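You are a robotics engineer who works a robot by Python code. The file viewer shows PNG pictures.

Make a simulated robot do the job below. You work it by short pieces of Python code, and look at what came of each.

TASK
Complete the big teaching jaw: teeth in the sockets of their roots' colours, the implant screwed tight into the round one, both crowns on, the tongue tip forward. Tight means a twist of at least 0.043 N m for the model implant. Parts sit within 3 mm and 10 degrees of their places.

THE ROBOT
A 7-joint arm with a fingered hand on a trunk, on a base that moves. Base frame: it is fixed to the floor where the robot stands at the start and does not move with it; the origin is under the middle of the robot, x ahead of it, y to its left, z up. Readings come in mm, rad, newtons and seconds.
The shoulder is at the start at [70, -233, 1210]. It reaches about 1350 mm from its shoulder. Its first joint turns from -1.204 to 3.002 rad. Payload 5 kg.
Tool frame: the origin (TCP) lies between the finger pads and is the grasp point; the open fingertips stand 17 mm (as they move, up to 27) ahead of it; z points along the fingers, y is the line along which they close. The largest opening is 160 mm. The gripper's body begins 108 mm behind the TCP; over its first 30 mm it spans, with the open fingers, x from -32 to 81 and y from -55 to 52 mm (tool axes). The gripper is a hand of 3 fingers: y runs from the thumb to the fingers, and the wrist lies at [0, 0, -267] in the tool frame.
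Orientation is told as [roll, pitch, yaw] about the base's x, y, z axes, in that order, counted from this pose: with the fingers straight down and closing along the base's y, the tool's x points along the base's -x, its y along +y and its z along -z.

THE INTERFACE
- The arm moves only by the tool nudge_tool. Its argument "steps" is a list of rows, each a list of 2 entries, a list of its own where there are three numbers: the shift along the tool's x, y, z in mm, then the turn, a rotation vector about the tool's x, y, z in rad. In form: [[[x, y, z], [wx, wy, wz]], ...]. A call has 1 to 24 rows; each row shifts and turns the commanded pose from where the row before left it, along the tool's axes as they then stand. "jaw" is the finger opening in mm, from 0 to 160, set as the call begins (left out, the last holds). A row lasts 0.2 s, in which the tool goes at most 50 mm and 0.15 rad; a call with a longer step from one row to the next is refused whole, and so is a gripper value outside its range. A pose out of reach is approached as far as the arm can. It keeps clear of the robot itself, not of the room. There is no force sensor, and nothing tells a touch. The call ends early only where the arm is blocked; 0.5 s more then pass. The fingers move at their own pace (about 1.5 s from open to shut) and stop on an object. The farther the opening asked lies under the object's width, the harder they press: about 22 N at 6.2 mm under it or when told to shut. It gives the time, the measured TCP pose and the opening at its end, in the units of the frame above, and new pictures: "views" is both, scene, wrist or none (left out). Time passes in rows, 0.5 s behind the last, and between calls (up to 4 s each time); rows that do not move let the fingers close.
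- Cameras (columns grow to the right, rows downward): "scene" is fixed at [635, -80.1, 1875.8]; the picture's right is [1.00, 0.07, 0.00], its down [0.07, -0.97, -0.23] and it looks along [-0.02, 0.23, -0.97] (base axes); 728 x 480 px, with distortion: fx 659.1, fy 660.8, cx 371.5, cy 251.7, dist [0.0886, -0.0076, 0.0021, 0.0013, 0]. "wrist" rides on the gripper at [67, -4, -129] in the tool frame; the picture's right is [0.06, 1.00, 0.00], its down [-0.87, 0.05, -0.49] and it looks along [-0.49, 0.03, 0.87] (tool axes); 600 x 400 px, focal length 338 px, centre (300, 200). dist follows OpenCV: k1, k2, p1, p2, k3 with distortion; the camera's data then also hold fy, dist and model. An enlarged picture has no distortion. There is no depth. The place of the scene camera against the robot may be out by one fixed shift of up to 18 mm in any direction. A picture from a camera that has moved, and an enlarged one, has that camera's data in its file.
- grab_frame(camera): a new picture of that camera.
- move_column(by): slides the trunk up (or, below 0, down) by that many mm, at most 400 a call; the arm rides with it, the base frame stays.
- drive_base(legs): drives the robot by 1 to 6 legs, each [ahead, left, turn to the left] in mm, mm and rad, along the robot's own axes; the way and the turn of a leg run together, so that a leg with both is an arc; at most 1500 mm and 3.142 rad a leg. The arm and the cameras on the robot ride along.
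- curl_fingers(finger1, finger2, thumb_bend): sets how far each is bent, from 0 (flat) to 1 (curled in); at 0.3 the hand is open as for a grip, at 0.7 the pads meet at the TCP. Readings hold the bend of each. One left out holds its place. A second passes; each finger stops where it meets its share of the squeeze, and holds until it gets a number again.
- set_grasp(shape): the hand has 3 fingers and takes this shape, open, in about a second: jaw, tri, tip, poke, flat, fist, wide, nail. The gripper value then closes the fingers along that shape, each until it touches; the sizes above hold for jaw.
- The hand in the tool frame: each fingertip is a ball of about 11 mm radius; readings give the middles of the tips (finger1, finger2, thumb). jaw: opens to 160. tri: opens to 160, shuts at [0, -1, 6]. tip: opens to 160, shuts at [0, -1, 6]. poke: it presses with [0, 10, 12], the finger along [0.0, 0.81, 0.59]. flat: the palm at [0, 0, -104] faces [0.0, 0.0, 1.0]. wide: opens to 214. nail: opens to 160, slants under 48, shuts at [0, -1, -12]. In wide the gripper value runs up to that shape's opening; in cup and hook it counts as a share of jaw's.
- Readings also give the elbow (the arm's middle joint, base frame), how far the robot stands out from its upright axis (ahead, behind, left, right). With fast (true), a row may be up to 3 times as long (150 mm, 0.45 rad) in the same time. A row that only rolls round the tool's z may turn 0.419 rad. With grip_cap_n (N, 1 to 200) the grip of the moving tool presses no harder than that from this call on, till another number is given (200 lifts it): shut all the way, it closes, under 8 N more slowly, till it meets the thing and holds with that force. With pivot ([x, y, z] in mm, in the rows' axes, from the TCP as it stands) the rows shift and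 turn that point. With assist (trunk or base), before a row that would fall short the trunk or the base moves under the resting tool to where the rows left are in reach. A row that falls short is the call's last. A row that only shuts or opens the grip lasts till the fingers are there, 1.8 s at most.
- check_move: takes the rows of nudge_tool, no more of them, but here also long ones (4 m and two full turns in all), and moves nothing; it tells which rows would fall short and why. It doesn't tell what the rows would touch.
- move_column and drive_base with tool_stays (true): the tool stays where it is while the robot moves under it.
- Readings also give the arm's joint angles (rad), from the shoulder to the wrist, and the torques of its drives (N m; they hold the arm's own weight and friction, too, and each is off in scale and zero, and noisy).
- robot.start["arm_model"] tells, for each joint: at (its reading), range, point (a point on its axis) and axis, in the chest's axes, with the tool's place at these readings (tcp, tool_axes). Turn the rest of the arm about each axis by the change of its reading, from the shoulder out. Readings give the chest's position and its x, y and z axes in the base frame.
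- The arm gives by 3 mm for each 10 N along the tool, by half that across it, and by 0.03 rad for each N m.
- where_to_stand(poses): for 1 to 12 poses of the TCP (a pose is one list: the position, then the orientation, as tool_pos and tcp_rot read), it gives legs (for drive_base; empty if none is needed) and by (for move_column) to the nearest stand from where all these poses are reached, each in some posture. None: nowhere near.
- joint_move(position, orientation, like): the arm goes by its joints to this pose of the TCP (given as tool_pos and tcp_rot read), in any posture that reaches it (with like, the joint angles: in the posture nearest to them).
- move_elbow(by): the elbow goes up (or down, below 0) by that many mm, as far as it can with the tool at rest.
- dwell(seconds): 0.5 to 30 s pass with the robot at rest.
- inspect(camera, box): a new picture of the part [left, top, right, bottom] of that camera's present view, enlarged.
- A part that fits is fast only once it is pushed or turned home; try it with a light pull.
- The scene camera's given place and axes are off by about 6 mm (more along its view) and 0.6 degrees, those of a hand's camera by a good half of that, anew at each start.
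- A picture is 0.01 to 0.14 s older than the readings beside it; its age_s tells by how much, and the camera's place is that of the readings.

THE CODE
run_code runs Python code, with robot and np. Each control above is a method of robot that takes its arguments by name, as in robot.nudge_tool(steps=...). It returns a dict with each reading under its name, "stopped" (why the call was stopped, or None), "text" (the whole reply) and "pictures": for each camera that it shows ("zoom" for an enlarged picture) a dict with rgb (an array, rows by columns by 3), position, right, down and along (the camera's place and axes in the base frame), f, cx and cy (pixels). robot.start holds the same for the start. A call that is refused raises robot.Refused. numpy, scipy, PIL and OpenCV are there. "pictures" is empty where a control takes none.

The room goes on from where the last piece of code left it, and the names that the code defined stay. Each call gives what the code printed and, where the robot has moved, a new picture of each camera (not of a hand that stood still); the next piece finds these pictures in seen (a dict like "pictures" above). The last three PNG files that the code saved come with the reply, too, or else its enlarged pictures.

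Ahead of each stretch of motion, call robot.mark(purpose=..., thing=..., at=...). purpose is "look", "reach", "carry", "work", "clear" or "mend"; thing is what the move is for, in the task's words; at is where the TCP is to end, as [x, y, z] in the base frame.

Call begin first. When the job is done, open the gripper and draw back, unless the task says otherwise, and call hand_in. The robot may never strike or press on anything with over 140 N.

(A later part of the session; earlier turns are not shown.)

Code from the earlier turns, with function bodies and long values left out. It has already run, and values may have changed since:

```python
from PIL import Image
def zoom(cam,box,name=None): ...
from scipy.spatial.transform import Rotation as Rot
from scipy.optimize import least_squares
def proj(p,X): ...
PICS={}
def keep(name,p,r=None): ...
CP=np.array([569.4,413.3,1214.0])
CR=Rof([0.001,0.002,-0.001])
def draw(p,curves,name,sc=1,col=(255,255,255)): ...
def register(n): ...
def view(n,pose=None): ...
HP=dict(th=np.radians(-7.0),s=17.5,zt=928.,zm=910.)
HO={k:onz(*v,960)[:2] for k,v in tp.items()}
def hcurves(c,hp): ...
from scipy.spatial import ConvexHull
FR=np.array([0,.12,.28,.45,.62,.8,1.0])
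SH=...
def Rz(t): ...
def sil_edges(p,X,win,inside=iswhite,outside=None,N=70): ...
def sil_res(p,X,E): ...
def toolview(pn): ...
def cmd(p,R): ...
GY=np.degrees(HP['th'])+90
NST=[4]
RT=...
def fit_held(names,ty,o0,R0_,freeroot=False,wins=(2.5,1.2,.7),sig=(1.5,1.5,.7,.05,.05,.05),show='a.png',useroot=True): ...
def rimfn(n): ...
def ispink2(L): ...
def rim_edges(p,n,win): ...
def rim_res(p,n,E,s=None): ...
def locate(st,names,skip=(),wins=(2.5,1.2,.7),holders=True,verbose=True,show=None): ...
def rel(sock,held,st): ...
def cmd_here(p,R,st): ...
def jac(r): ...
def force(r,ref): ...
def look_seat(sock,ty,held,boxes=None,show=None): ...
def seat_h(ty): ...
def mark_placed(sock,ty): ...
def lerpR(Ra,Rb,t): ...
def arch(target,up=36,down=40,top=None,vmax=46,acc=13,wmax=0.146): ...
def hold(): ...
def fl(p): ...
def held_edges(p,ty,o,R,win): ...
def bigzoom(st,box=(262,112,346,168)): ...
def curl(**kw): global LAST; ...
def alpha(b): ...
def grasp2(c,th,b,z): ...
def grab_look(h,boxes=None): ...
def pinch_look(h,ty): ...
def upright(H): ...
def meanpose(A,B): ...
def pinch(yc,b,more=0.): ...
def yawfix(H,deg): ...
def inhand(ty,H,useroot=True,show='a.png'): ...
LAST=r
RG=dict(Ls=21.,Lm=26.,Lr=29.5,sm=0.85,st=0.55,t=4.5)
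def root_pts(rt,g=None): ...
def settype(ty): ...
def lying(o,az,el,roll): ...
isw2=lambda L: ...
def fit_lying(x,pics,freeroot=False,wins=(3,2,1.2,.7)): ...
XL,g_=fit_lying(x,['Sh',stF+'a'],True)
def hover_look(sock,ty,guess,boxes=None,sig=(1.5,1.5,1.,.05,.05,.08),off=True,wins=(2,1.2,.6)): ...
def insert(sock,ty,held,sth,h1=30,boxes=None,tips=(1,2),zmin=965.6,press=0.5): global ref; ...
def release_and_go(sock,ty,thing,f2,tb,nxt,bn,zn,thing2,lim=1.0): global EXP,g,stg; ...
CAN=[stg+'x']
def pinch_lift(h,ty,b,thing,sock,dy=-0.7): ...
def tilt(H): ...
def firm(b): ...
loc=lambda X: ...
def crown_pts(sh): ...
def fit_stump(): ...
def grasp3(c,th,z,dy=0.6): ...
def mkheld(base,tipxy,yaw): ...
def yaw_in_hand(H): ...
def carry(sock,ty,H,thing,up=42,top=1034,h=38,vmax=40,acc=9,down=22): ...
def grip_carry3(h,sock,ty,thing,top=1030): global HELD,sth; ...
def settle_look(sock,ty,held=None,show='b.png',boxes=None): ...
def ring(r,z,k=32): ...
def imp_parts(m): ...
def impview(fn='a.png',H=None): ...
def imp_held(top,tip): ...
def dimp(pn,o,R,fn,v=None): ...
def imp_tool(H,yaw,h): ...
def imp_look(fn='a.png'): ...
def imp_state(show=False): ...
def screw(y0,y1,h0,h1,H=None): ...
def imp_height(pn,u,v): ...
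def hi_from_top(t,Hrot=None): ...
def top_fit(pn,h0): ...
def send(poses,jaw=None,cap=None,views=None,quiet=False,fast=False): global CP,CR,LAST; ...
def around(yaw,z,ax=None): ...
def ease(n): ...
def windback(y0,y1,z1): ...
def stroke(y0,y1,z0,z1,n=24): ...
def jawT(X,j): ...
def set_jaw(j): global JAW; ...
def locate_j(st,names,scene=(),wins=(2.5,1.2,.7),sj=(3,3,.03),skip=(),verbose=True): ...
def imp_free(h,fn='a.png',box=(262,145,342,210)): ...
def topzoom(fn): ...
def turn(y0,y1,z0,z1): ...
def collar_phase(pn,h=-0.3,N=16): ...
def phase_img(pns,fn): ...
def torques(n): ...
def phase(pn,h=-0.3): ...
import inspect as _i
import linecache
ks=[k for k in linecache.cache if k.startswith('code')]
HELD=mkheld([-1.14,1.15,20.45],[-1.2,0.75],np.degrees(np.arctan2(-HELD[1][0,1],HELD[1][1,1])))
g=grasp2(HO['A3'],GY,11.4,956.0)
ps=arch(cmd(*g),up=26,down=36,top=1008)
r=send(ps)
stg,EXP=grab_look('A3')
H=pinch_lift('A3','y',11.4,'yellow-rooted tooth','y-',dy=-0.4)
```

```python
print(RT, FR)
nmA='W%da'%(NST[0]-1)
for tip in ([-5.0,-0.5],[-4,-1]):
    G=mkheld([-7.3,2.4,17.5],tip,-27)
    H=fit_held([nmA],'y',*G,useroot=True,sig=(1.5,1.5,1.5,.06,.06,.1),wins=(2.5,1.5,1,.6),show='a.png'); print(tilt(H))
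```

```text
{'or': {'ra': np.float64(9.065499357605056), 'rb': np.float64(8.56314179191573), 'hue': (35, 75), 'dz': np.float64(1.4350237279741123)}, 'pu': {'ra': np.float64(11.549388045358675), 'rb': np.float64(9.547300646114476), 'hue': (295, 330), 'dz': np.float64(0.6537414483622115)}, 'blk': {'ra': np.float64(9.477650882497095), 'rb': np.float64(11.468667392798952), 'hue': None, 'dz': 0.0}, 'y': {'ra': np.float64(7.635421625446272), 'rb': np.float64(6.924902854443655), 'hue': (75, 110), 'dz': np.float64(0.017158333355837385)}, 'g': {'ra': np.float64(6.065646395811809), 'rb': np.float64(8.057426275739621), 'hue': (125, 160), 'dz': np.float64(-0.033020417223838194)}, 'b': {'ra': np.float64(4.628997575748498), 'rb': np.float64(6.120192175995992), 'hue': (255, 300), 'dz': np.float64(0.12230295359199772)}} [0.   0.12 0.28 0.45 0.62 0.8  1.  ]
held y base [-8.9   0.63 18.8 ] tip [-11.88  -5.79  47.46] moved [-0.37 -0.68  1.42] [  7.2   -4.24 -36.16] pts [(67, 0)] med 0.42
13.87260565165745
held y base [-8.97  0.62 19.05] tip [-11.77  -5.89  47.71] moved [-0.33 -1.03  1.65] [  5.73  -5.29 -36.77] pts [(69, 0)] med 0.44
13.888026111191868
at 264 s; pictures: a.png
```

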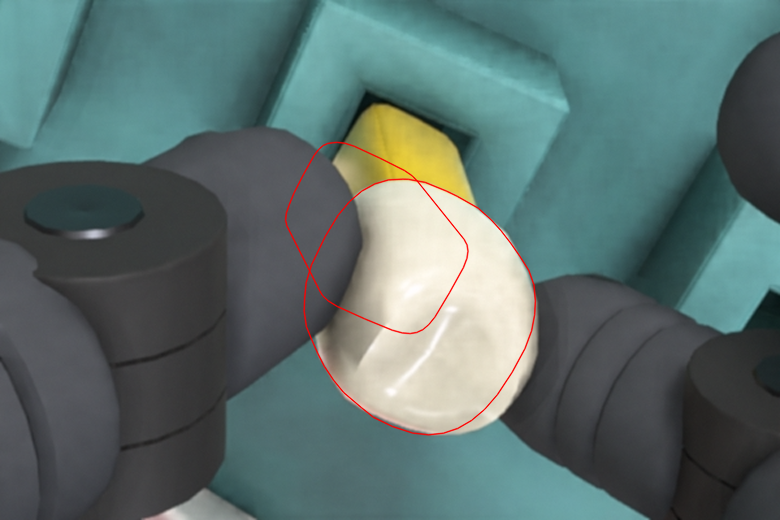

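```python
for tip in ([-5.0,-0.0],[-6,0.5]):
    G=mkheld([-7.3,2.4,17.8],tip,28)
    H=fit_held([nmA],'y',*G,useroot=True,sig=(1.5,1.5,1.0,.06,.06,.1),wins=(2.5,1.5,1,.6),show='a.png'); print(tilt(H),np.degrees(np.arctan2(-H[1][0,1],H[1][1,1])))
print(RG)
```

```text
held y base [-7.39  2.49 17.68] tip [-7.31  0.06 47.11] moved [ 0.79  0.1  -0.09] [ 0.07 -4.27 -0.32] pts [(73, 13)] med 0.32
4.721046472559003 27.84115370738077
held y base [-7.09  2.55 16.26] tip [-8.48  0.7  45.69] moved [ 1.31  0.15 -1.49] [-0.09 -5.35  2.12] pts [(72, 14)] med 0.39
4.48676543380154 30.33714256169327
{'Ls': np.float64(21.59195209989515), 'Lm': np.float64(26.210286994270923), 'Lr': np.float64(29.526995675684567), 'sm': np.float64(0.8293541050282298), 'st': np.float64(0.4865644824920163), 't': 4.5}
at 264 s; pictures: a.png
```

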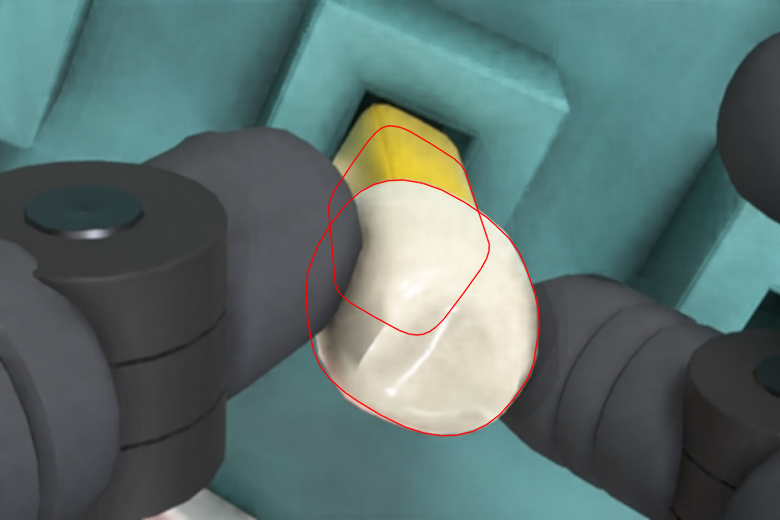

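```python
def fit_man(pn,ty,G,rootuv,sc=1.3,sig=(1.5,1.5,1.,.08,.08,.1),wins=(2,1.2,.7),show='a.png',crownuv=None):
    o0,R0_=G; piv=np.array([o0[0],o0[1],6.]); x=np.zeros(6); p=toolview(pn); Er=np.array(rootuv,float)/sc
    def mk(x): Q=Rot.from_rotvec(x[3:6]).as_matrix(); return piv+Q@(o0-piv)+x[:3],Q@R0_
    for win in wins:
        o,R=mk(x); Ec,mp=sil_edges(p,crown_pts(SH[ty])@R.T+o,win,N=120)
        if crownuv is not None: Ec=np.r_[Ec,np.array(crownuv,float)/sc]
        def res(y):
            o,R=mk(y); r=np.r_[sil_res(p,crown_pts(SH[ty])@R.T+o,Ec)*mp/.3,sil_res(p,root_pts(RT[ty])@R.T+o,Er)*mp*1.2/.12]
            return np.r_[np.sign(r)*np.sqrt(2*(np.sqrt(1+r*r)-1)),y/sig]
        s=least_squares(res,x,x_scale=[1,1,1,.03,.03,.03],max_nfev=30); x=s.x
    o,R=mk(x); print('base',o,'tip',o+R@[0,0,-RG['Lr']],'tilt',tilt((o,R)).round(1),'yaw',np.degrees(np.arctan2(-R[0,1],R[1,1])).round(1),'med',np.median(np.abs(s.fun)).round(2))
    cv=[]
    for X in(crown_pts(SH[ty])@R.T+o,root_pts(RT[ty])@R.T+o): v=ConvexHull(proj(p,X)).vertices; cv.append(X[np.r_[v,v[0]]])
    draw(p,cv,show,1.3,col=(255,0,0)); return o,R
H=fit_man(nmA,'y',mkheld([-7.3,2.4,17.8],[-5,0],28),[(336,160),(346,141),(358,119),(370,106),(385,103),(410,113),(440,131),(457,149),(466,178),(473,200)])
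```

```text
base [-7.69  2.42 19.27] tip [-5.88 -0.55 48.59] tilt 6.8 yaw 25.4 med 0.24
at 264 s; pictures: a.png
```

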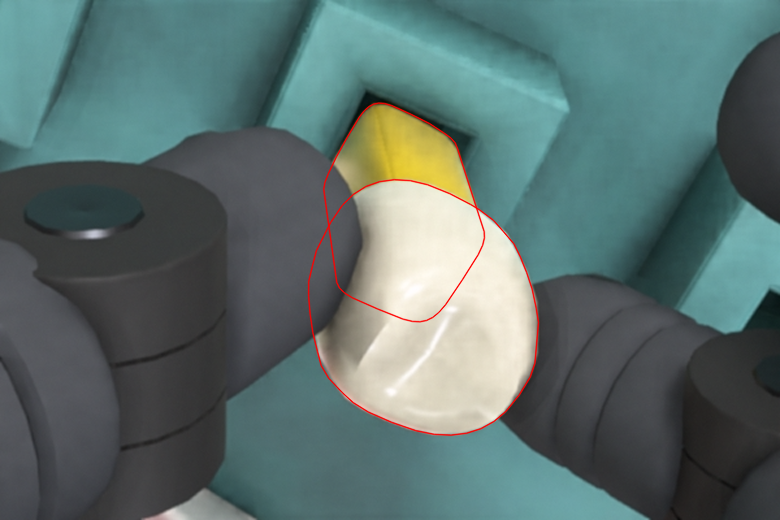

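```python
r=carry('y-','y',H,'yellow-rooted tooth',up=30,top=1030)
firm(11.4)
sth,HELD=hover_look('y-','y',H,wins=(1.2,.8,.6))
```

```text
t 267.3 n 14 cmd [ 747.32  215.63 1007.69] err [ 1.48 -0.23  1.61] rot err [ 0.23  0.2  -0.85] w 43.8 stop None
[0.54, 0.64, 0.69] [[15.1, 42.5, 5.1], [-14.9, 21.5, 8.1], [0.6, -14.2, 5.7]]
tip distance 39.0 over width 16.2
W123 rims [('y-', 35), ('rnd', 26)] hold 0 teeth 1 med 0.3 vs reading [ 1.88 -1.37  0.28] [-0.1  -0.12  0.08] 
   TCP [ 748.24  215.25 1009.93] [  5.8   -3.48 166.42] true-cmd [ 0.93 -0.38  2.24] [-0.01  0.01 -0.63]
held y base [-8.01  2.41 19.9 ] tip [-6.25 -0.78 49.2 ] moved [-0.26  0.12  0.63] [ 0.54 -0.26  1.33] pts [(70, 37), (35, 51)] med 0.29
  vs socket (along, across, up): base [-0.37  0.87 38.05] tip [-0.25  0.68  8.53] rot [-0.36 -0.25 -1.77]
at 267 s; pictures: scene, wrist, b.png, a.png
```

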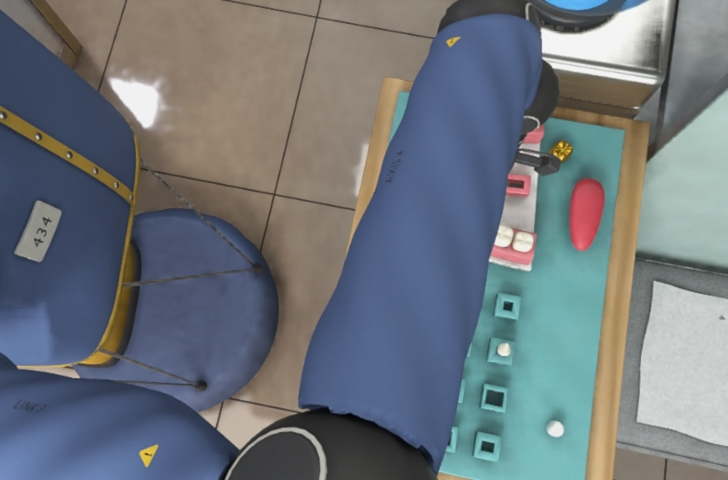

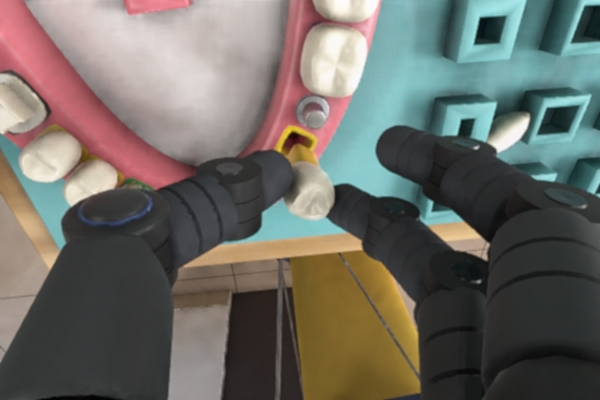

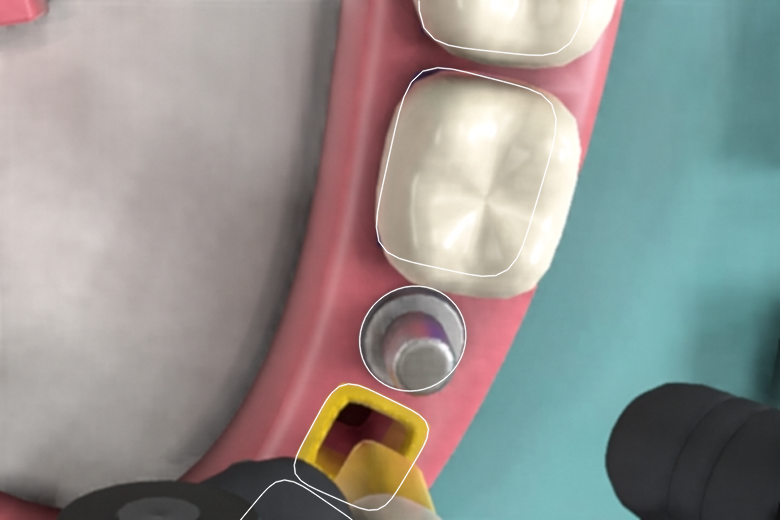

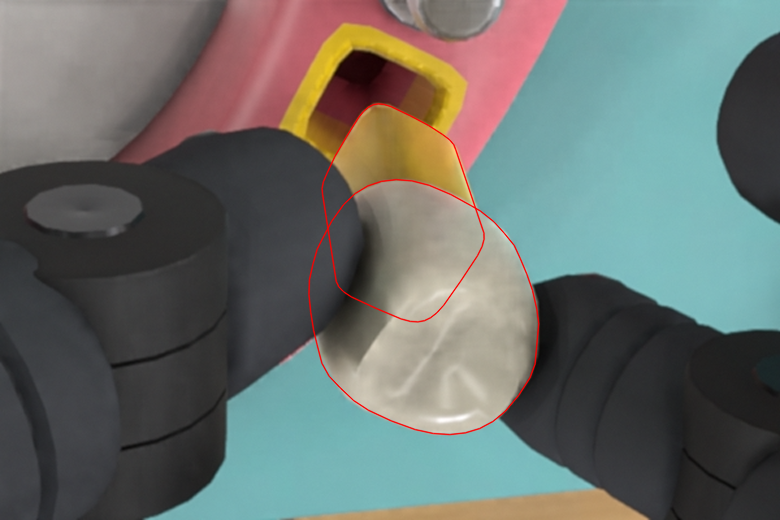

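```python
HELD=meanpose(HELD,H)
o=insert('y-','y',HELD,sth,zmin=966.0); print(LAST['joint angles'],LAST['elbow'] if 'elbow' in LAST else LAST.keys())
```

```text
down to h 2.12
t 269.0 n 7 cmd [747.36 216.8  971.68] err [ 0.24 -1.5   1.62] rot err [ 0.16  0.06 -0.25] w 43.8 stop None
force [-0.25  0.78  1.05] [[15.1, 42.5, 5.1], [-14.9, 21.5, 8.1], [0.6, -14.2, 5.7]] seat at -0.52
held y base [-8.07  2.37 19.88] tip [-6.28 -0.85 49.17] moved [-0.24  0.01  0.29] [ 0.23  0.08 -0.75] pts [(44, 4)] med 0.22
  TCP [748.71 216.24 974.51] true-cmd [ 1.35 -0.56  2.83]
  vs socket (along, across, up): base [-0.23  0.02  2.68] tip [ -0.13  -0.07 -26.84] rot [-0.18 -0.2   0.97]
[2.175, 0.138, -2.08, 1.857, -1.1, 0.546, -1.281] [633.5, -127.7, 1511.8]
at 269 s; pictures: scene, wrist, a.png
```

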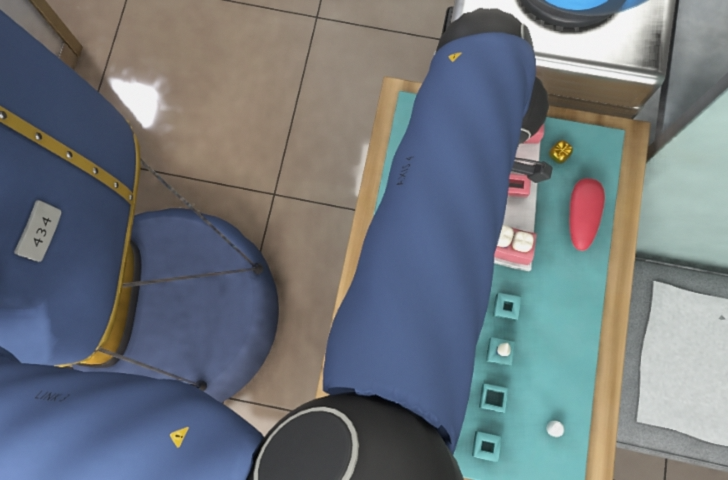

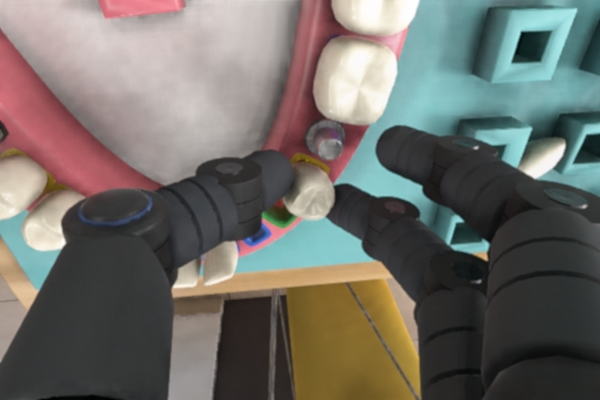

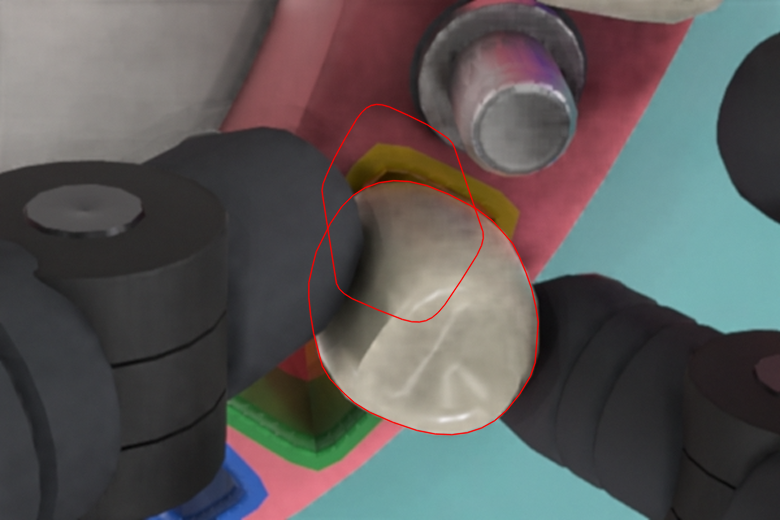

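```python
release_and_go('y-','y','yellow-rooted tooth',0.612,0.645,'B4',8.5,952.8,'blue-rooted tooth')
```

```text
t 270.3 bend [0.54, 0.61, 0.64] tips [[15.1, 42.5, 5.1], [-15.4, 27.7, 6.8], [0.6, -25.2, 5.0]] w 53.5 None
held y base [-8.64  2.36 23.65] tip [-6.56  0.01 53.01] moved [-0.5   0.06  0.55] [-1.51  0.64 -1.44] pts [(69, 3)] med 0.31
settled; seat at -0.52
  vs socket (along, across, up): base [ 0.05  0.65 -0.98] tip [ -0.51   1.19 -30.5 ] rot [1.06 1.06 1.58]
t 273.4 n 13 cmd [827.61   8.83 950.05] err [-1.71 -1.53  2.75] rot err [ 0.14  0.28 -0.27] w 52.8 stop None
[0.54, 0.61, 0.64] [[15.1, 42.5, 5.1], [-15.4, 27.7, 6.8], [-1.2, -23.9, 5.4]]
W126 rims [] hold 74 teeth 2 med 0.3 vs reading [-1.68  1.1  -0.21] [ 0.1   0.01 -0.05] 
   TCP [825.83   8.25 953.3 ] [  0.12  -0.27 107.9 ] true-cmd [-1.78 -0.58  3.25] [ 0.14  0.23 -0.31]
in hand [-8.67 -1.62 14.76] yaw -25.2
at 273 s; pictures: scene, wrist, b.png, a.png
```

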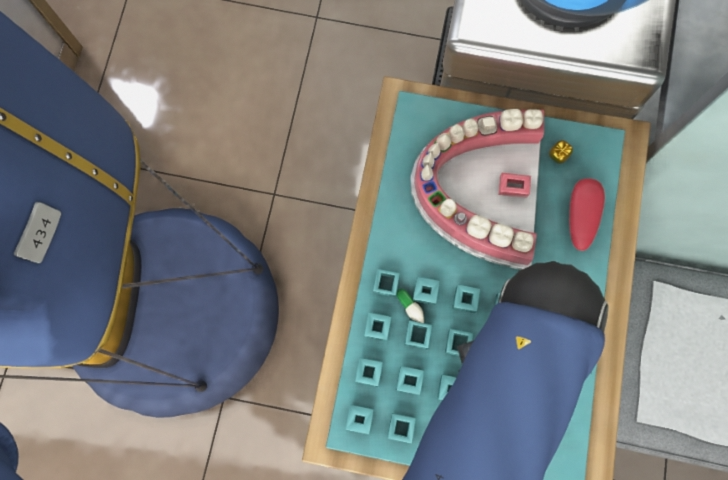

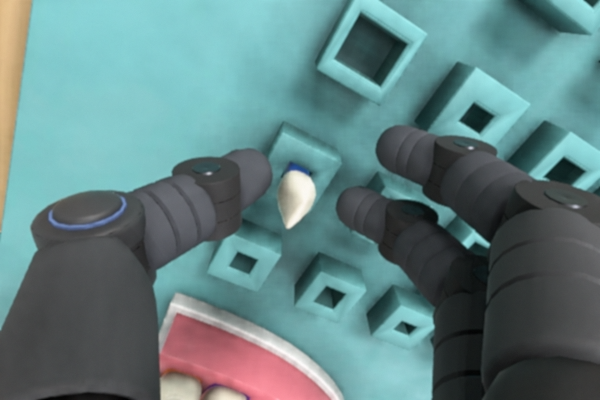

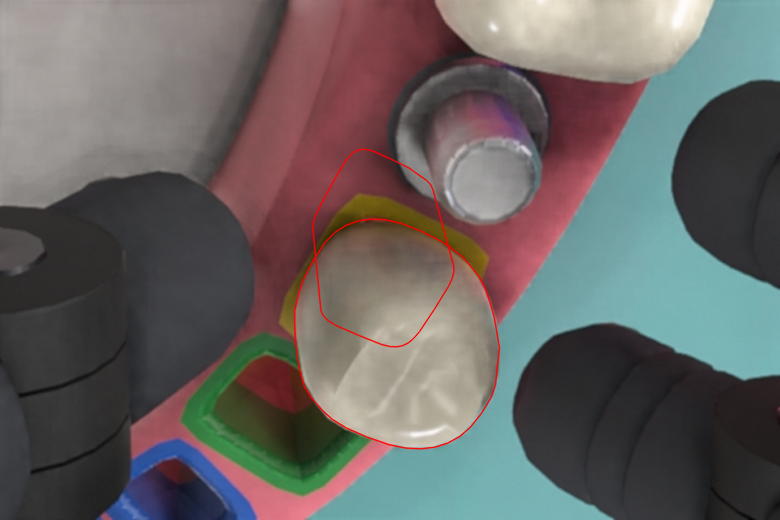

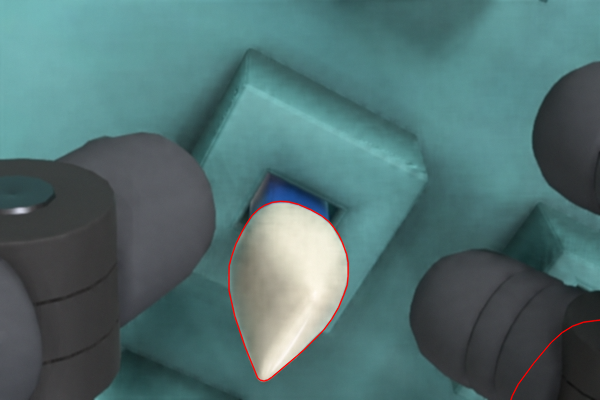

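```python
keep('Sl',zoom('scene',[360,262,470,342],'c.png')); register('Sl')
keep('Sm',zoom('scene',[400,95,620,275])); register('Sm')
r=send([(CP+CR@[-1.0,-0.6,0.6],CR)],quiet=True)
EXP=(EXP[0]-[-1.0,-0.6,0.6],EXP[1])
H=pinch_lift('B4','b',8.5,'blue-rooted tooth','b4',dy=-0.4); firm(8.5); print(tilt(H))
```

```text
t 275.2 bend [0.54, 0.7, 0.68] tips [[15.1, 42.5, 5.1], [-15.0, 11.7, 3.9], [-0.6, -18.3, 6.4]] w 46.6 None
holder axis in hand [-7.28 -0.61 13.89]
held b base [-7.56 -1.97 13.88] tip [-7.69  0.76 43.28] moved [-0.21 -2.1   0.02] [-5.39 -0.13  8.17] pts [(54, 3)] med 0.16
t 276.3 n 4 cmd [827.87   9.97 965.45] err [-2.07 -1.67  2.65] rot err [ 0.14  0.28 -0.27] w 46.2 stop None
[0.54, 0.7, 0.68] [[15.1, 42.5, 5.1], [-15.1, 12.7, 3.7], [-0.4, -17.8, 6.1]]
held b base [-7.43 -1.42 12.58] tip [-9.84  1.71 41.84] moved [ 0.88  0.43 -1.27] [ -0.32  -5.51 -10.65] pts [(55, 33)] med 1.04
tip distance 33.9 over width 16.9
7.699847811344343
at 276 s; pictures: scene, wrist, c.png, a.png
```

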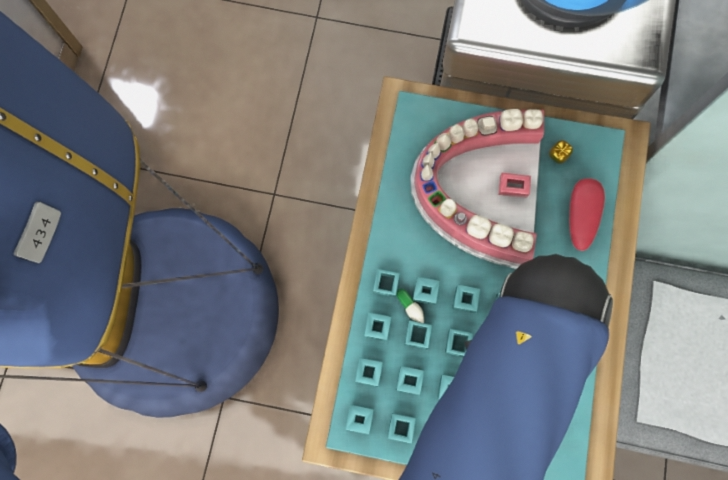

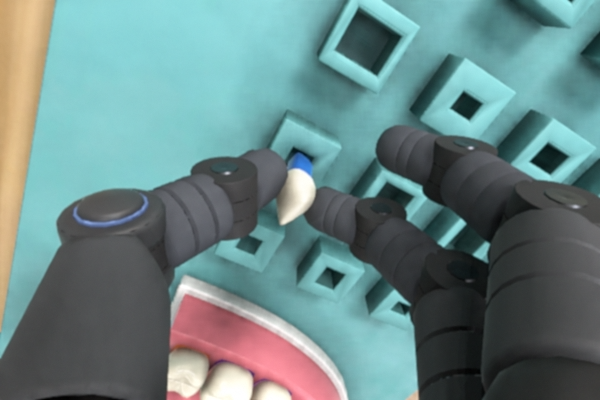

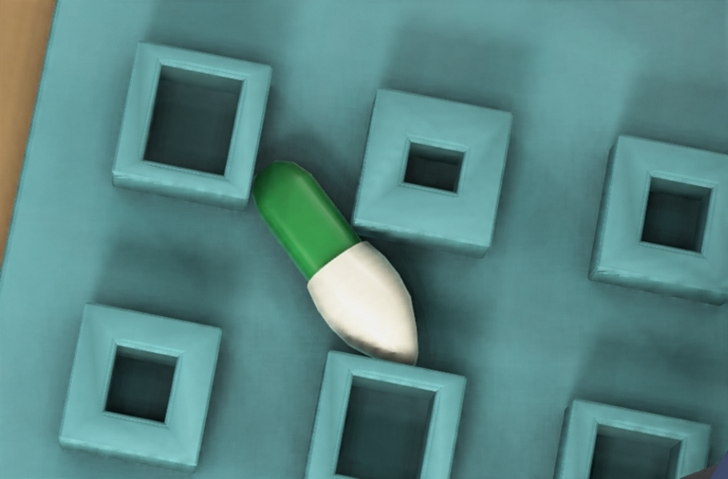

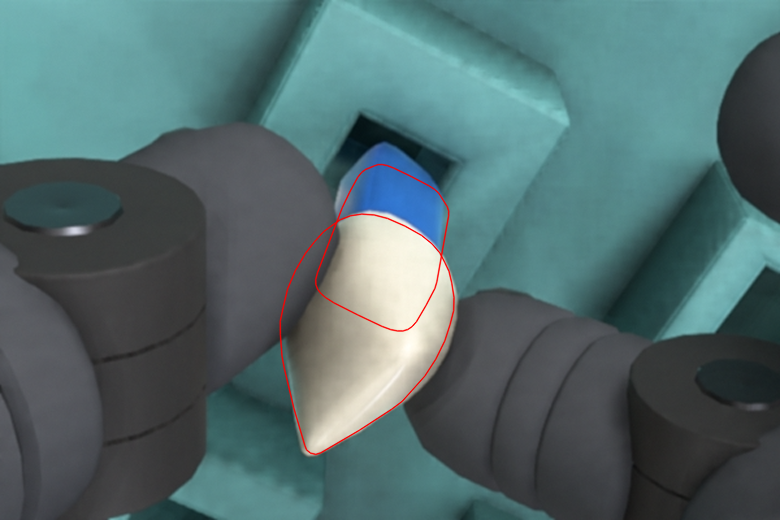

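```python
nmA='W%da'%(NST[0]-1)
RUV=[(337,199),(343,179),(358,159),(372,146),(385,142),(400,150),(422,168),(440,190),(447,208),(444,235)]
H=fit_man(nmA,'b',mkheld([-7.3,-1.8,13.9],[-6.5,1.0],30),RUV,wins=(2.5,1.5,1,.7))
```

```text
base [-7.62 -1.2  14.17] tip [-7.58  1.13 43.61] tilt 4.5 yaw 35.9 med 0.11
at 276 s; pictures: a.png
```

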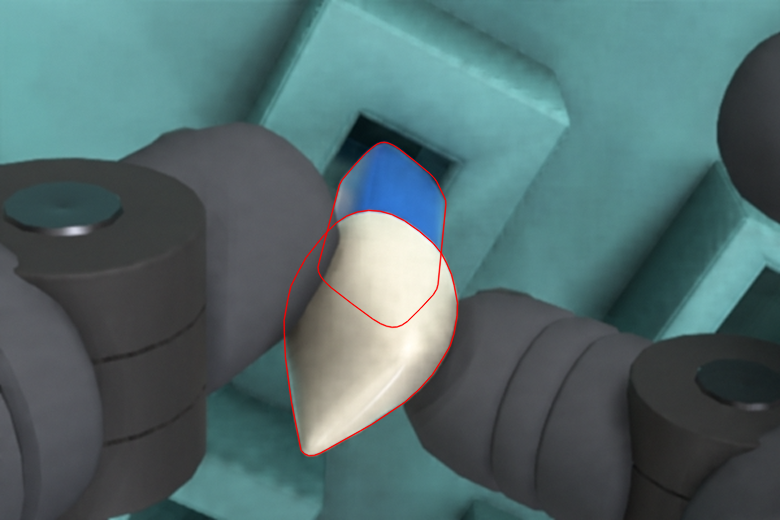

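```python
r=carry('b4','b',H,'blue-rooted tooth',up=30,top=1032)
firm(8.5)
sth,HELD=hover_look('b4','b',H,wins=(1.0,.8,.6))
```

```text
t 279.3 n 13 cmd [ 715.67  241.12 1002.75] err [2.33 0.68 1.65] rot err [-0.32 -0.16 -0.75] w 46.1 stop None
[0.54, 0.7, 0.68] [[15.1, 42.5, 5.1], [-15.1, 12.7, 3.7], [-0.4, -17.8, 6.1]]
tip distance 33.9 over width 16.9
W129 rims [('b4', 38), ('g-', 46), ('rnd', 34)] hold 0 teeth 1 med 0.38 vs reading [ 0.22 -1.22 -0.51] [-0.17 -0.05 -0.23] 
   TCP [ 718.39  241.76 1005.35] [ -4.26   0.18 150.88] true-cmd [2.71 0.64 2.6 ] [-0.39 -0.07 -1.01]
held b base [-7.51 -1.22 13.62] tip [-8.09  1.06 43.05] moved [ 0.29 -0.01 -0.55] [ 0.08 -1.24 -0.42] pts [(51, 24), (27, 11)] med 0.24
  vs socket (along, across, up): base [-0.23 -2.05 38.99] tip [ 0.11 -1.69  9.46] rot [ 0.7  -0.67  0.04]
at 279 s; pictures: scene, wrist, b.png, a.png
```

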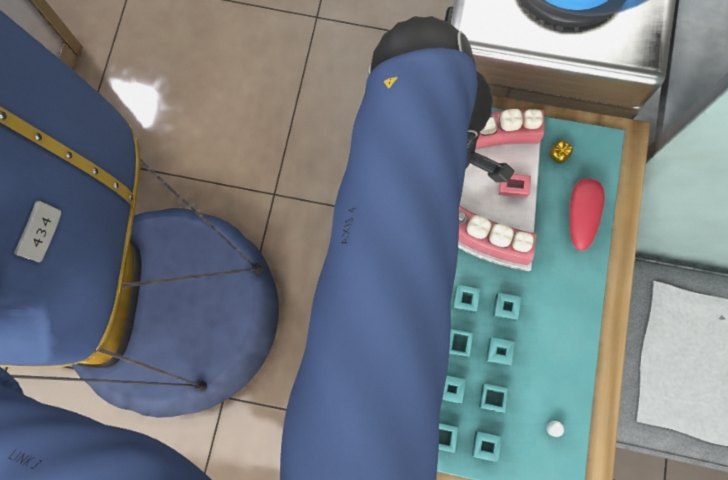

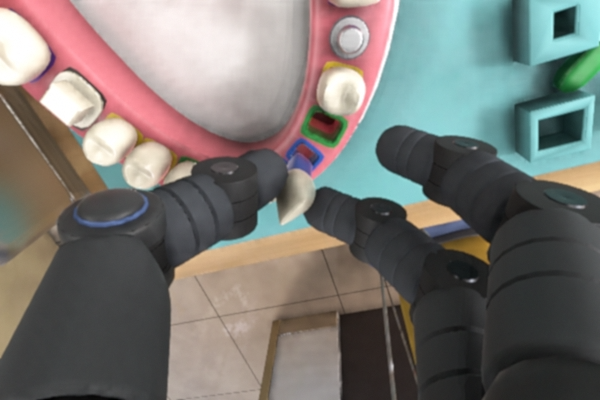

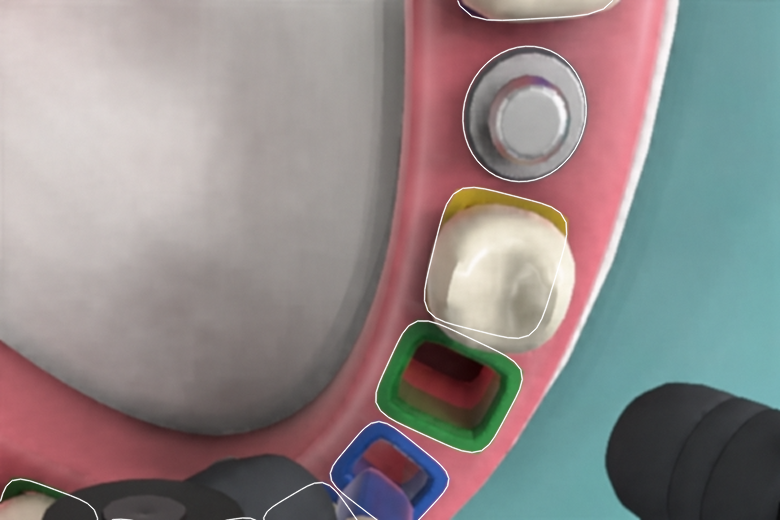

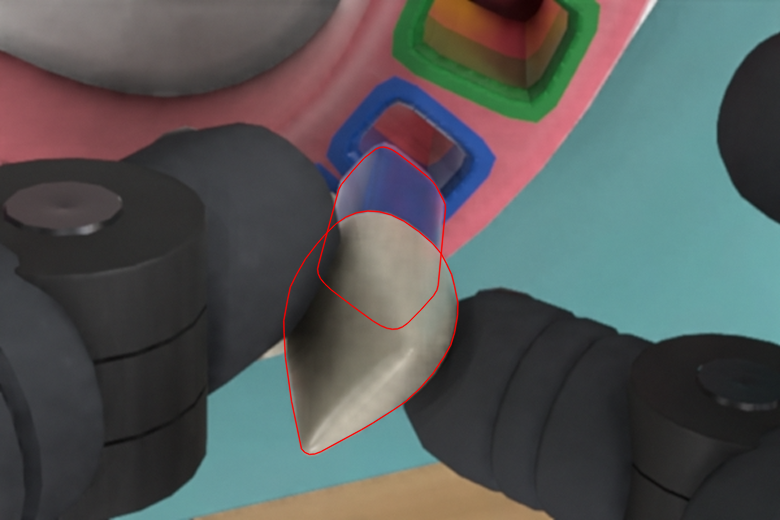

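```python
HELD=meanpose(HELD,H)
o=insert('b4','b',HELD,sth,zmin=966.2)
```

```text
down to h 4.72
t 281.0 n 7 cmd [713.69 240.42 969.39] err [0.01 1.28 2.31] rot err [-0.03 -0.12 -0.38] w 45.8 stop None
force [ 1.4   0.52 -0.68] [[15.1, 42.5, 5.1], [-15.1, 12.7, 3.7], [-0.4, -17.8, 6.1]] seat at -0.62
held b base [-7.5  -1.41 13.98] tip [-7.64  0.8  43.42] moved [ 0.05 -0.17  0.08] [ 0.2   0.14 -1.47] pts [(35, 11)] med 0.13
  TCP [715.5  240.97 971.62] true-cmd [1.81 0.55 2.22]
  vs socket (along, across, up): base [0.38 0.65 4.88] tip [  0.39   0.41 -24.64] rot [-0.47 -0.01  1.76]
at 281 s; pictures: scene, wrist, a.png
```

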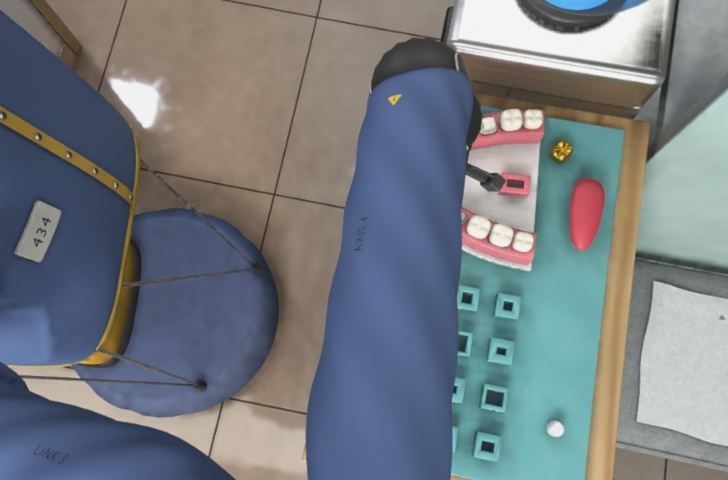

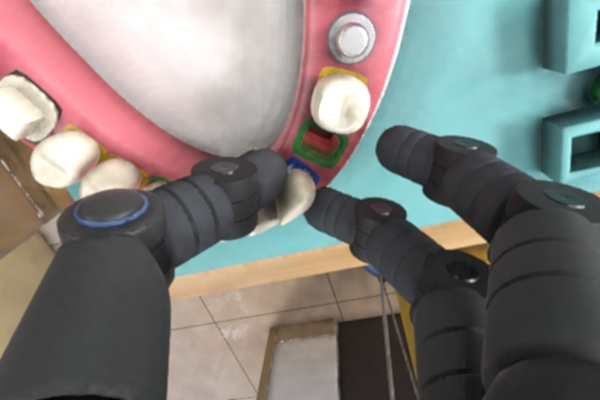

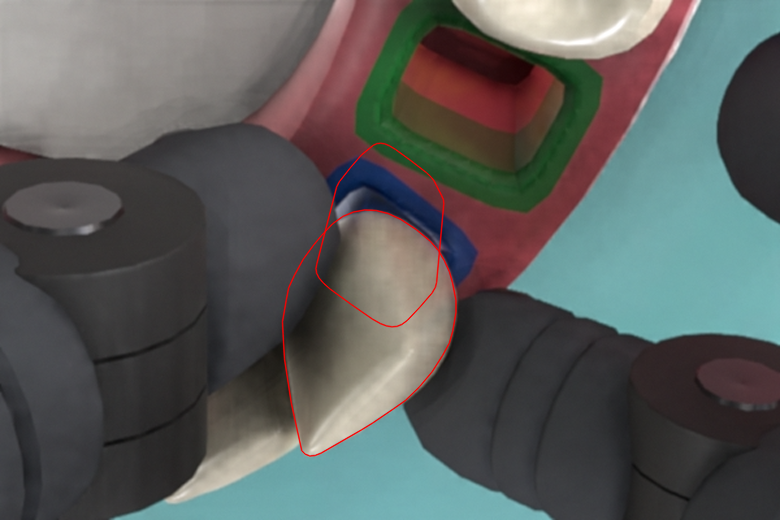

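```python
robot.mark(purpose='clear',thing='blue-rooted tooth',at=fl(CP))
r=curl(finger2=0.64,thumb_bend=0.65); b=settle_look('b4','b',HELD); mark_placed('b4','b')
am=robot.start['arm_model']; print(am)
print(XL, HP)
```

```text
t 282.2 bend [0.54, 0.64, 0.65] tips [[15.1, 42.5, 5.1], [-15.1, 22.2, 6.3], [0.1, -22.3, 4.6]] w 50.8 None
held b base [-6.6  -1.93 19.61] tip [-6.71  0.13 49.06] moved [ 0.08 -0.34 -0.01] [0.66 0.4  1.45] pts [(42, 12)] med 0.19
settled; seat at -0.62
  vs socket (along, across, up): base [ 0.14 -0.5  -0.57] tip [  0.22  -0.87 -30.09] rot [-0.71 -0.17 -1.47]
{'at': [2.40943, -0.02775, -1.63049, 1.81724, -1.22679, 0.78173, 1.9607], 'range': [[-1.15192, 2.96706], [-0.40143, 2.56563], [-2.56563, 2.56563], [0.03491, 2.51327], [-1.46608, 1.46608], [-2.00713, 2.00713], [-3.00197, 3.00197]], 'point': [[65.7, -144.3, 0.9], [65.7, -232.3, 0.9], [177.9, -227.5, 126.6], [440.6, -178.8, 417.5], [407.0, 238.9, 341.9], [468.8, 264.2, 275.4], [469.1, 264.1, 220.4]], 'axis': [[0.0, -1.0, 0.0008], [0.746, -0.0005, -0.6659], [0.6656, 0.0283, 0.7457], [-0.7458, 0.0601, 0.6634], [0.6519, 0.2708, 0.7083], [-0.3806, 0.9247, -0.0032], [0.0063, -0.0009, -1.0]], 'slides': [False, False, False, False, False, False, False], 'tcp': [470.4, 263.9, 8.6], 'tool_axes': [[-1.0, -0.0005, -0.0063], [-0.0005, 1.0, -0.0009], [0.0063, -0.0009, -1.0]]}
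[692.65  73.85 917.46  -0.9    0.13   0.04  21.59  26.21  29.53   0.83   0.49] {'th': np.float64(-0.1265221423567537), 's': np.float64(16.74561760068871), 'zt': np.float64(928.4106250304787), 'zm': 910.0}
at 282 s; pictures: scene, wrist, b.png
```

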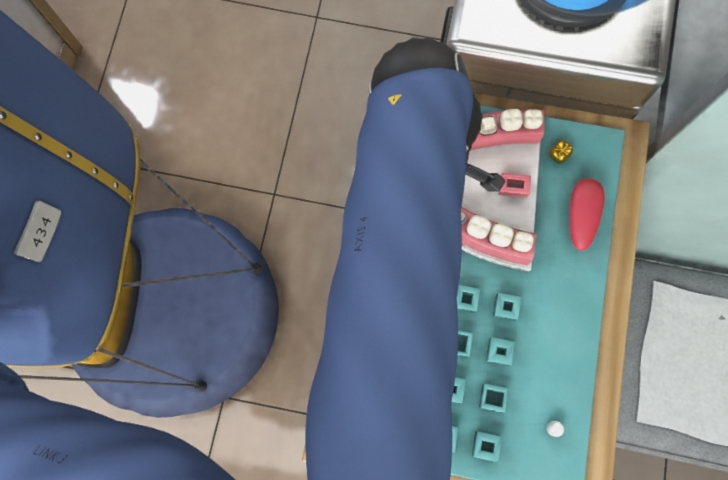

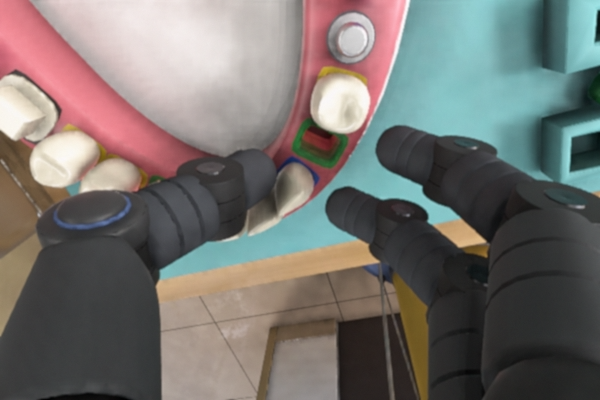

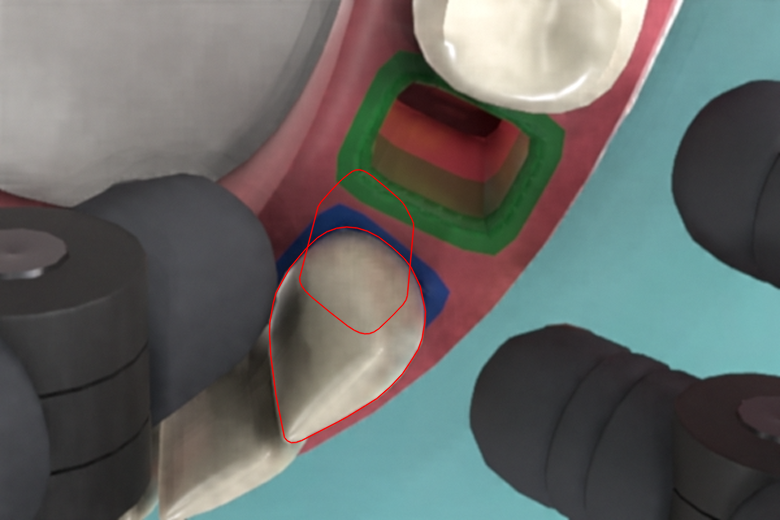

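```python
print(CAN, [k for k in PICS if k.startswith('S')])
C=crown_pts(SH['g']); Q=root_pts(RT['g'])
o,R=lying(XL[:3],*XL[3:6])
p=view('Sl'); cv=[]
for X in(C@R.T+o,Q@R.T+o): v=ConvexHull(proj(p,X)).vertices; cv.append(X[np.r_[v,v[0]]])
for h in('A1','A2','B1','B2','A3','B3'): cv+=list(hcurves(HO[h],HP))
draw(p,cv,'a.png',1.5,col=(255,0,0))
p=view(CAN[0]); draw(p,cv,'b.png',1.5,col=(255,0,0))
```

```text
['W49x'] ['S0', 'Sa', 'Sb', 'Sc', 'Sd', 'Se', 'Sf', 'Sg', 'Sh', 'Si', 'Sk', 'Sl', 'Sm']
at 282 s; pictures: a.png, b.png
```

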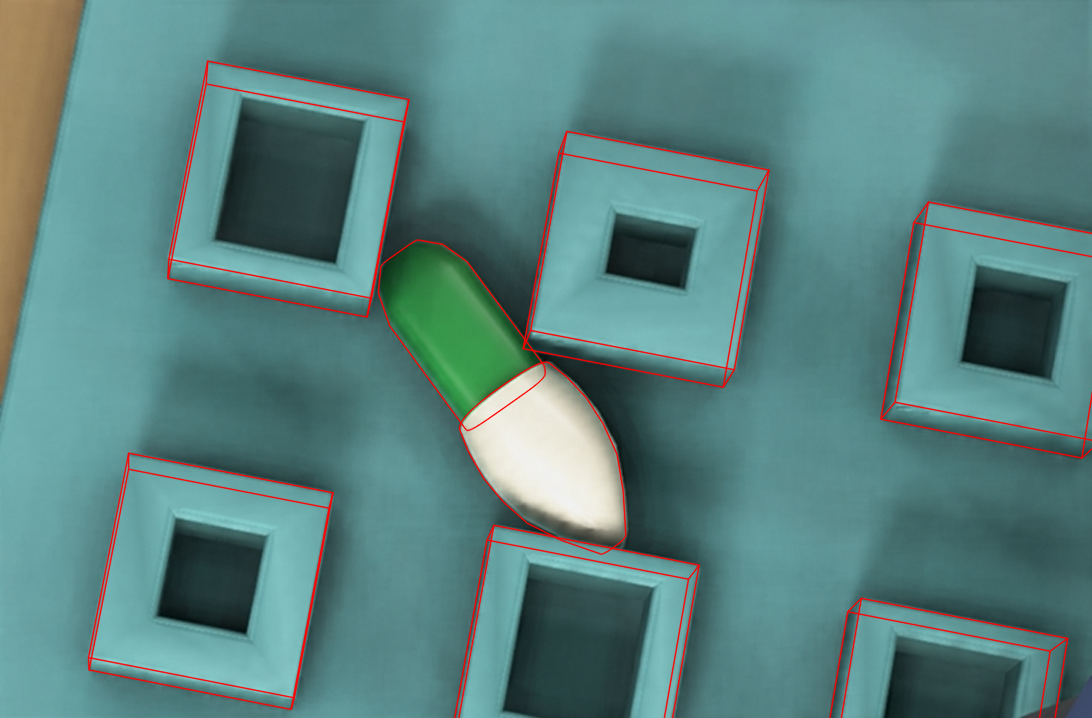

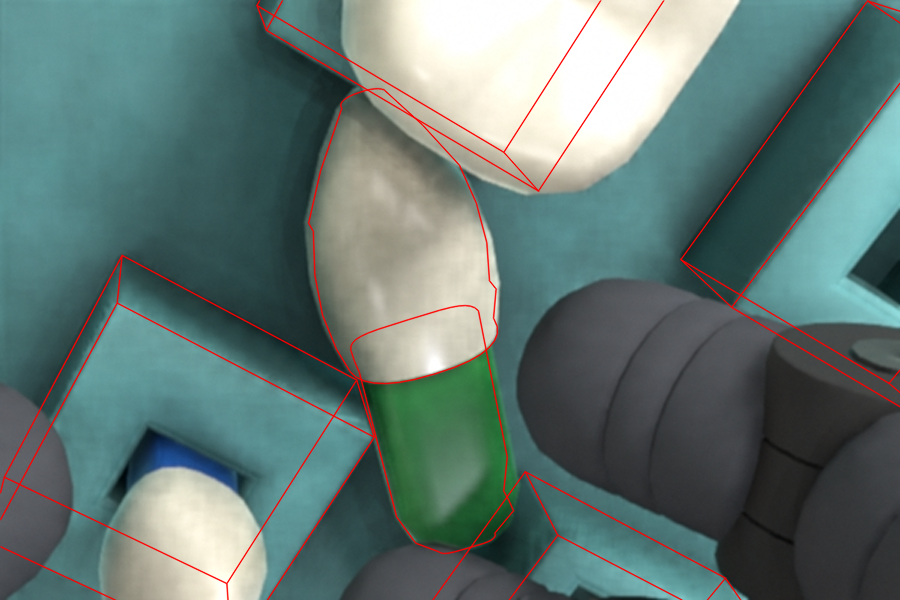

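```python
X0=np.mean([HO[h] for h in('A1','A2','B1','B2')],0); GT=HP['th']; G2=Rz(GT)[:2,:2]
tog=lambda X:(np.atleast_2d(X)[:,:2]-X0)@G2
def frg(gx,gy): return X0+G2@[gx,gy]
o,R=lying([0,0,917.46],0,XL[4],XL[5])
def poly(X):
    V=X[ConvexHull(X[:,:2]).vertices,:2]; return V
PC,PR=poly(C@R.T+o),poly(Q@R.T+o)
HG={h:tog(HO[h])[0] for h in HO}
def sat(P,c,s=16.75):
    B=c+np.array([[-s,-s],[s,-s],[s,s],[-s,s]]); E=np.roll(P,-1,0)-P; N=np.c_[E[:,1],-E[:,0]]; N/=np.linalg.norm(N,axis=1)[:,None]
    d1=((B[None]-P[:,None])*N[:,None]).sum(2).min(1).max()
    d2=max(P[:,0].min()-c[0]-s,c[0]-s-P[:,0].max(),P[:,1].min()-c[1]-s,c[1]-s-P[:,1].max())
    return max(d1,d2)
def clr(x,y,az,hs=('A1','A2','B1','B2')):
    M=Rz(np.radians(az))[:2,:2]; return [min(sat(P@M.T+[x,y],HG[h]) for P in(PC,PR)) for h in hs]
b0=tog(XL[:2])[0]; az0=np.degrees(XL[3]-GT); print(b0,az0,np.round(clr(*b0,az0),2))
from scipy.optimize import minimize
for azs in (np.arange(az0,0,4),np.arange(az0,-92,-4)):
    x=b0.copy()
    for az in azs:
        s=minimize(lambda v:-min(clr(v[0],v[1],az))+0.002*np.sum((v-x)**2),x,method='Nelder-Mead',options=dict(xatol=.02,fatol=.005,initial_simplex=[x,x+[1,0],x+[0,1]])); x=s.x
        print(round(az,1),x.round(1),np.round(clr(*x,az),1))
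```

```text
[11.52  6.22] -44.29282878096811 [ 0.67  0.15 23.95 -0.11]
-44.3 [11.1  6.5] [ 0.2  0.2 23.8  0.2]
-40.3 [12.5  5.4] [ 0.5  0.5 24.7  0.5]
-36.3 [14.   4.3] [ 0.9  0.9 24.5  0.9]
-32.3 [15.5  3.3] [ 1.5  1.5 23.7  1.5]
-28.3 [16.   2.9] [ 2.2  2.2 22.5  2.2]
-24.3 [16.6  2.5] [ 2.9  2.9 21.1  2.9]
-20.3 [17.2  2.2] [ 3.5  3.5 19.6  3.5]
-16.3 [17.8  1.9] [ 4.2  4.2 18.   4.2]
-12.3 [17.3  1.7] [ 5.1  5.1 16.3  5.1]
-8.3 [17.3  1.2] [ 6.8  5.4 14.6  5.4]
-4.3 [17.3  0.5] [ 8.5  5.6 12.5  5.6]
-0.3 [17.3 -0.1] [10.4  5.6 10.3  5.6]
-44.3 [11.1  6.5] [ 0.2  0.2 23.8  0.2]
-48.3 [9.7 7.7] [ 0.1  0.1 22.9  0.1]
-52.3 [8.5 8.9] [ 0.1  0.1 22.   0.1]
-56.3 [ 7.3 10.1] [ 0.2  0.1 21.2  0.2]
-60.3 [ 6.5 11.1] [ 0.6  0.3 20.4  0.3]
-64.3 [ 4.8 11.9] [ 0.3  0.3 18.6  0.3]
-68.3 [ 3.7 13. ] [ 0.7  0.7 17.5  0.7]
-72.3 [ 2.8 13.5] [ 1.4  1.4 15.8  1.4]
-76.3 [ 2.1 13.7] [ 2.1  2.1 14.6  2.1]
-80.3 [ 1.9 12.3] [ 3.2  3.2 12.6  3.2]
-84.3 [ 1.4 10.6] [ 4.2  4.2 10.3  4.2]
-88.3 [0.6 7.5] [4.8 4.8 7.  4.9]
at 282 s; pictures: none, as the robot has not moved
```

```python
keep('Sn',zoom('scene',[520,0,728,480],'a.png')); register('Sn')
print([ (k,PICS[k]['rgb'].shape) for k in PICS if k[0]=='W'][:30])
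print(LAST['text'])
```

```text
[('W1', (400, 600, 3)), ('W1a', (400, 600, 3)), ('W2', (400, 600, 3)), ('W2a', (400, 600, 3)), ('W2b', (400, 600, 3)), ('W2c', (400, 600, 3)), ('W2d', (400, 600, 3)), ('W2e', (400, 600, 3)), ('W3', (400, 600, 3)), ('W3a', (400, 600, 3)), ('W3b', (400, 600, 3)), ('W3c', (400, 600, 3)), ('W3d', (400, 600, 3)), ('W3e', (400, 600, 3)), ('W3f', (400, 600, 3)), ('W3g', (400, 600, 3)), ('W3h', (400, 600, 3)), ('W0', (400, 600, 3)), ('W0a', (400, 600, 3)), ('W0b', (400, 600, 3)), ('W0c', (400, 600, 3)), ('W4a', (400, 600, 3)), ('W4b', (400, 600, 3)), ('W4c', (400, 600, 3)), ('W4d', (400, 600, 3)), ('W5a', (400, 600, 3)), ('W5b', (400, 600, 3)), ('W5c', (400, 600, 3)), ('W6a', (400, 600, 3)), ('W6b', (400, 600, 3))]
t: 282.2
tool_pos: [713.5, 241.6, 971.8]
tcp_rot: [-0.083, 0.007, 2.648]
width: 50.8
shape: fingers
bend: [0.54, 0.64, 0.65]
fingertips: [[15.1, 42.5, 5.1], [-15.1, 22.2, 6.3], [0.1, -22.3, 4.6]]
joint angles: [2.14, 0.232, -1.977, 2.032, -1.031, 0.318, -0.852]
joint torques: [40.32, 0.9, 12.74, -4.51, 0.25, -0.67, -0.5]
elbow: [634.2, -176.2, 1499.5]
trunk travel left (down, up): [-600.0, 340.0]
robot x, y, heading: [87.7, 149.7, 0.004]
stands out: [703.0, 280.0, 280.0, 419.0]
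chest position: [96.2, 148.6, 1210.1]
chest axes: [[1.0, -0.0011, -0.0044], [0.0011, 1.0, 0.002], [0.0044, -0.002, 1.0]]
at 282 s; pictures: a.png
```

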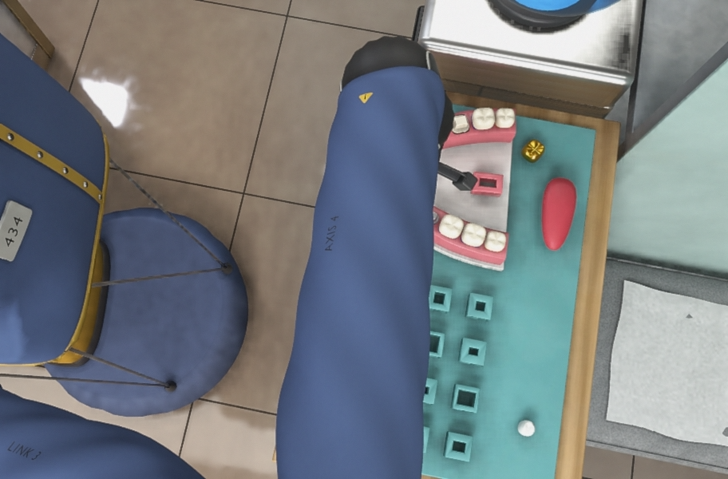

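```python
im=Image.new('RGB',(1200,800))
for i,n in enumerate(['W0','W1','W2','W3']):
    im.paste(Image.fromarray(PICS[n]['rgb']),((i%2)*600,(i//2)*400)); v=view(n); print(n,v['position'],v['along'])
im.save('a.png')
Image.fromarray(PICS['S0']['rgb']).save('b.png')
```

```text
W0 [ 414.97  256.95 1345.04] [ 0.49  0.04 -0.87]
W1 [ 504.94  407.54 1345.57] [ 0.49  0.04 -0.87]
W2 [ 594.51  123.02 1240.6 ] [ 0.35  0.36 -0.87]
W3 [ 678.76 -161.83 1157.2 ] [ 0.02  0.49 -0.87]
at 282 s; pictures: a.png, b.png
```

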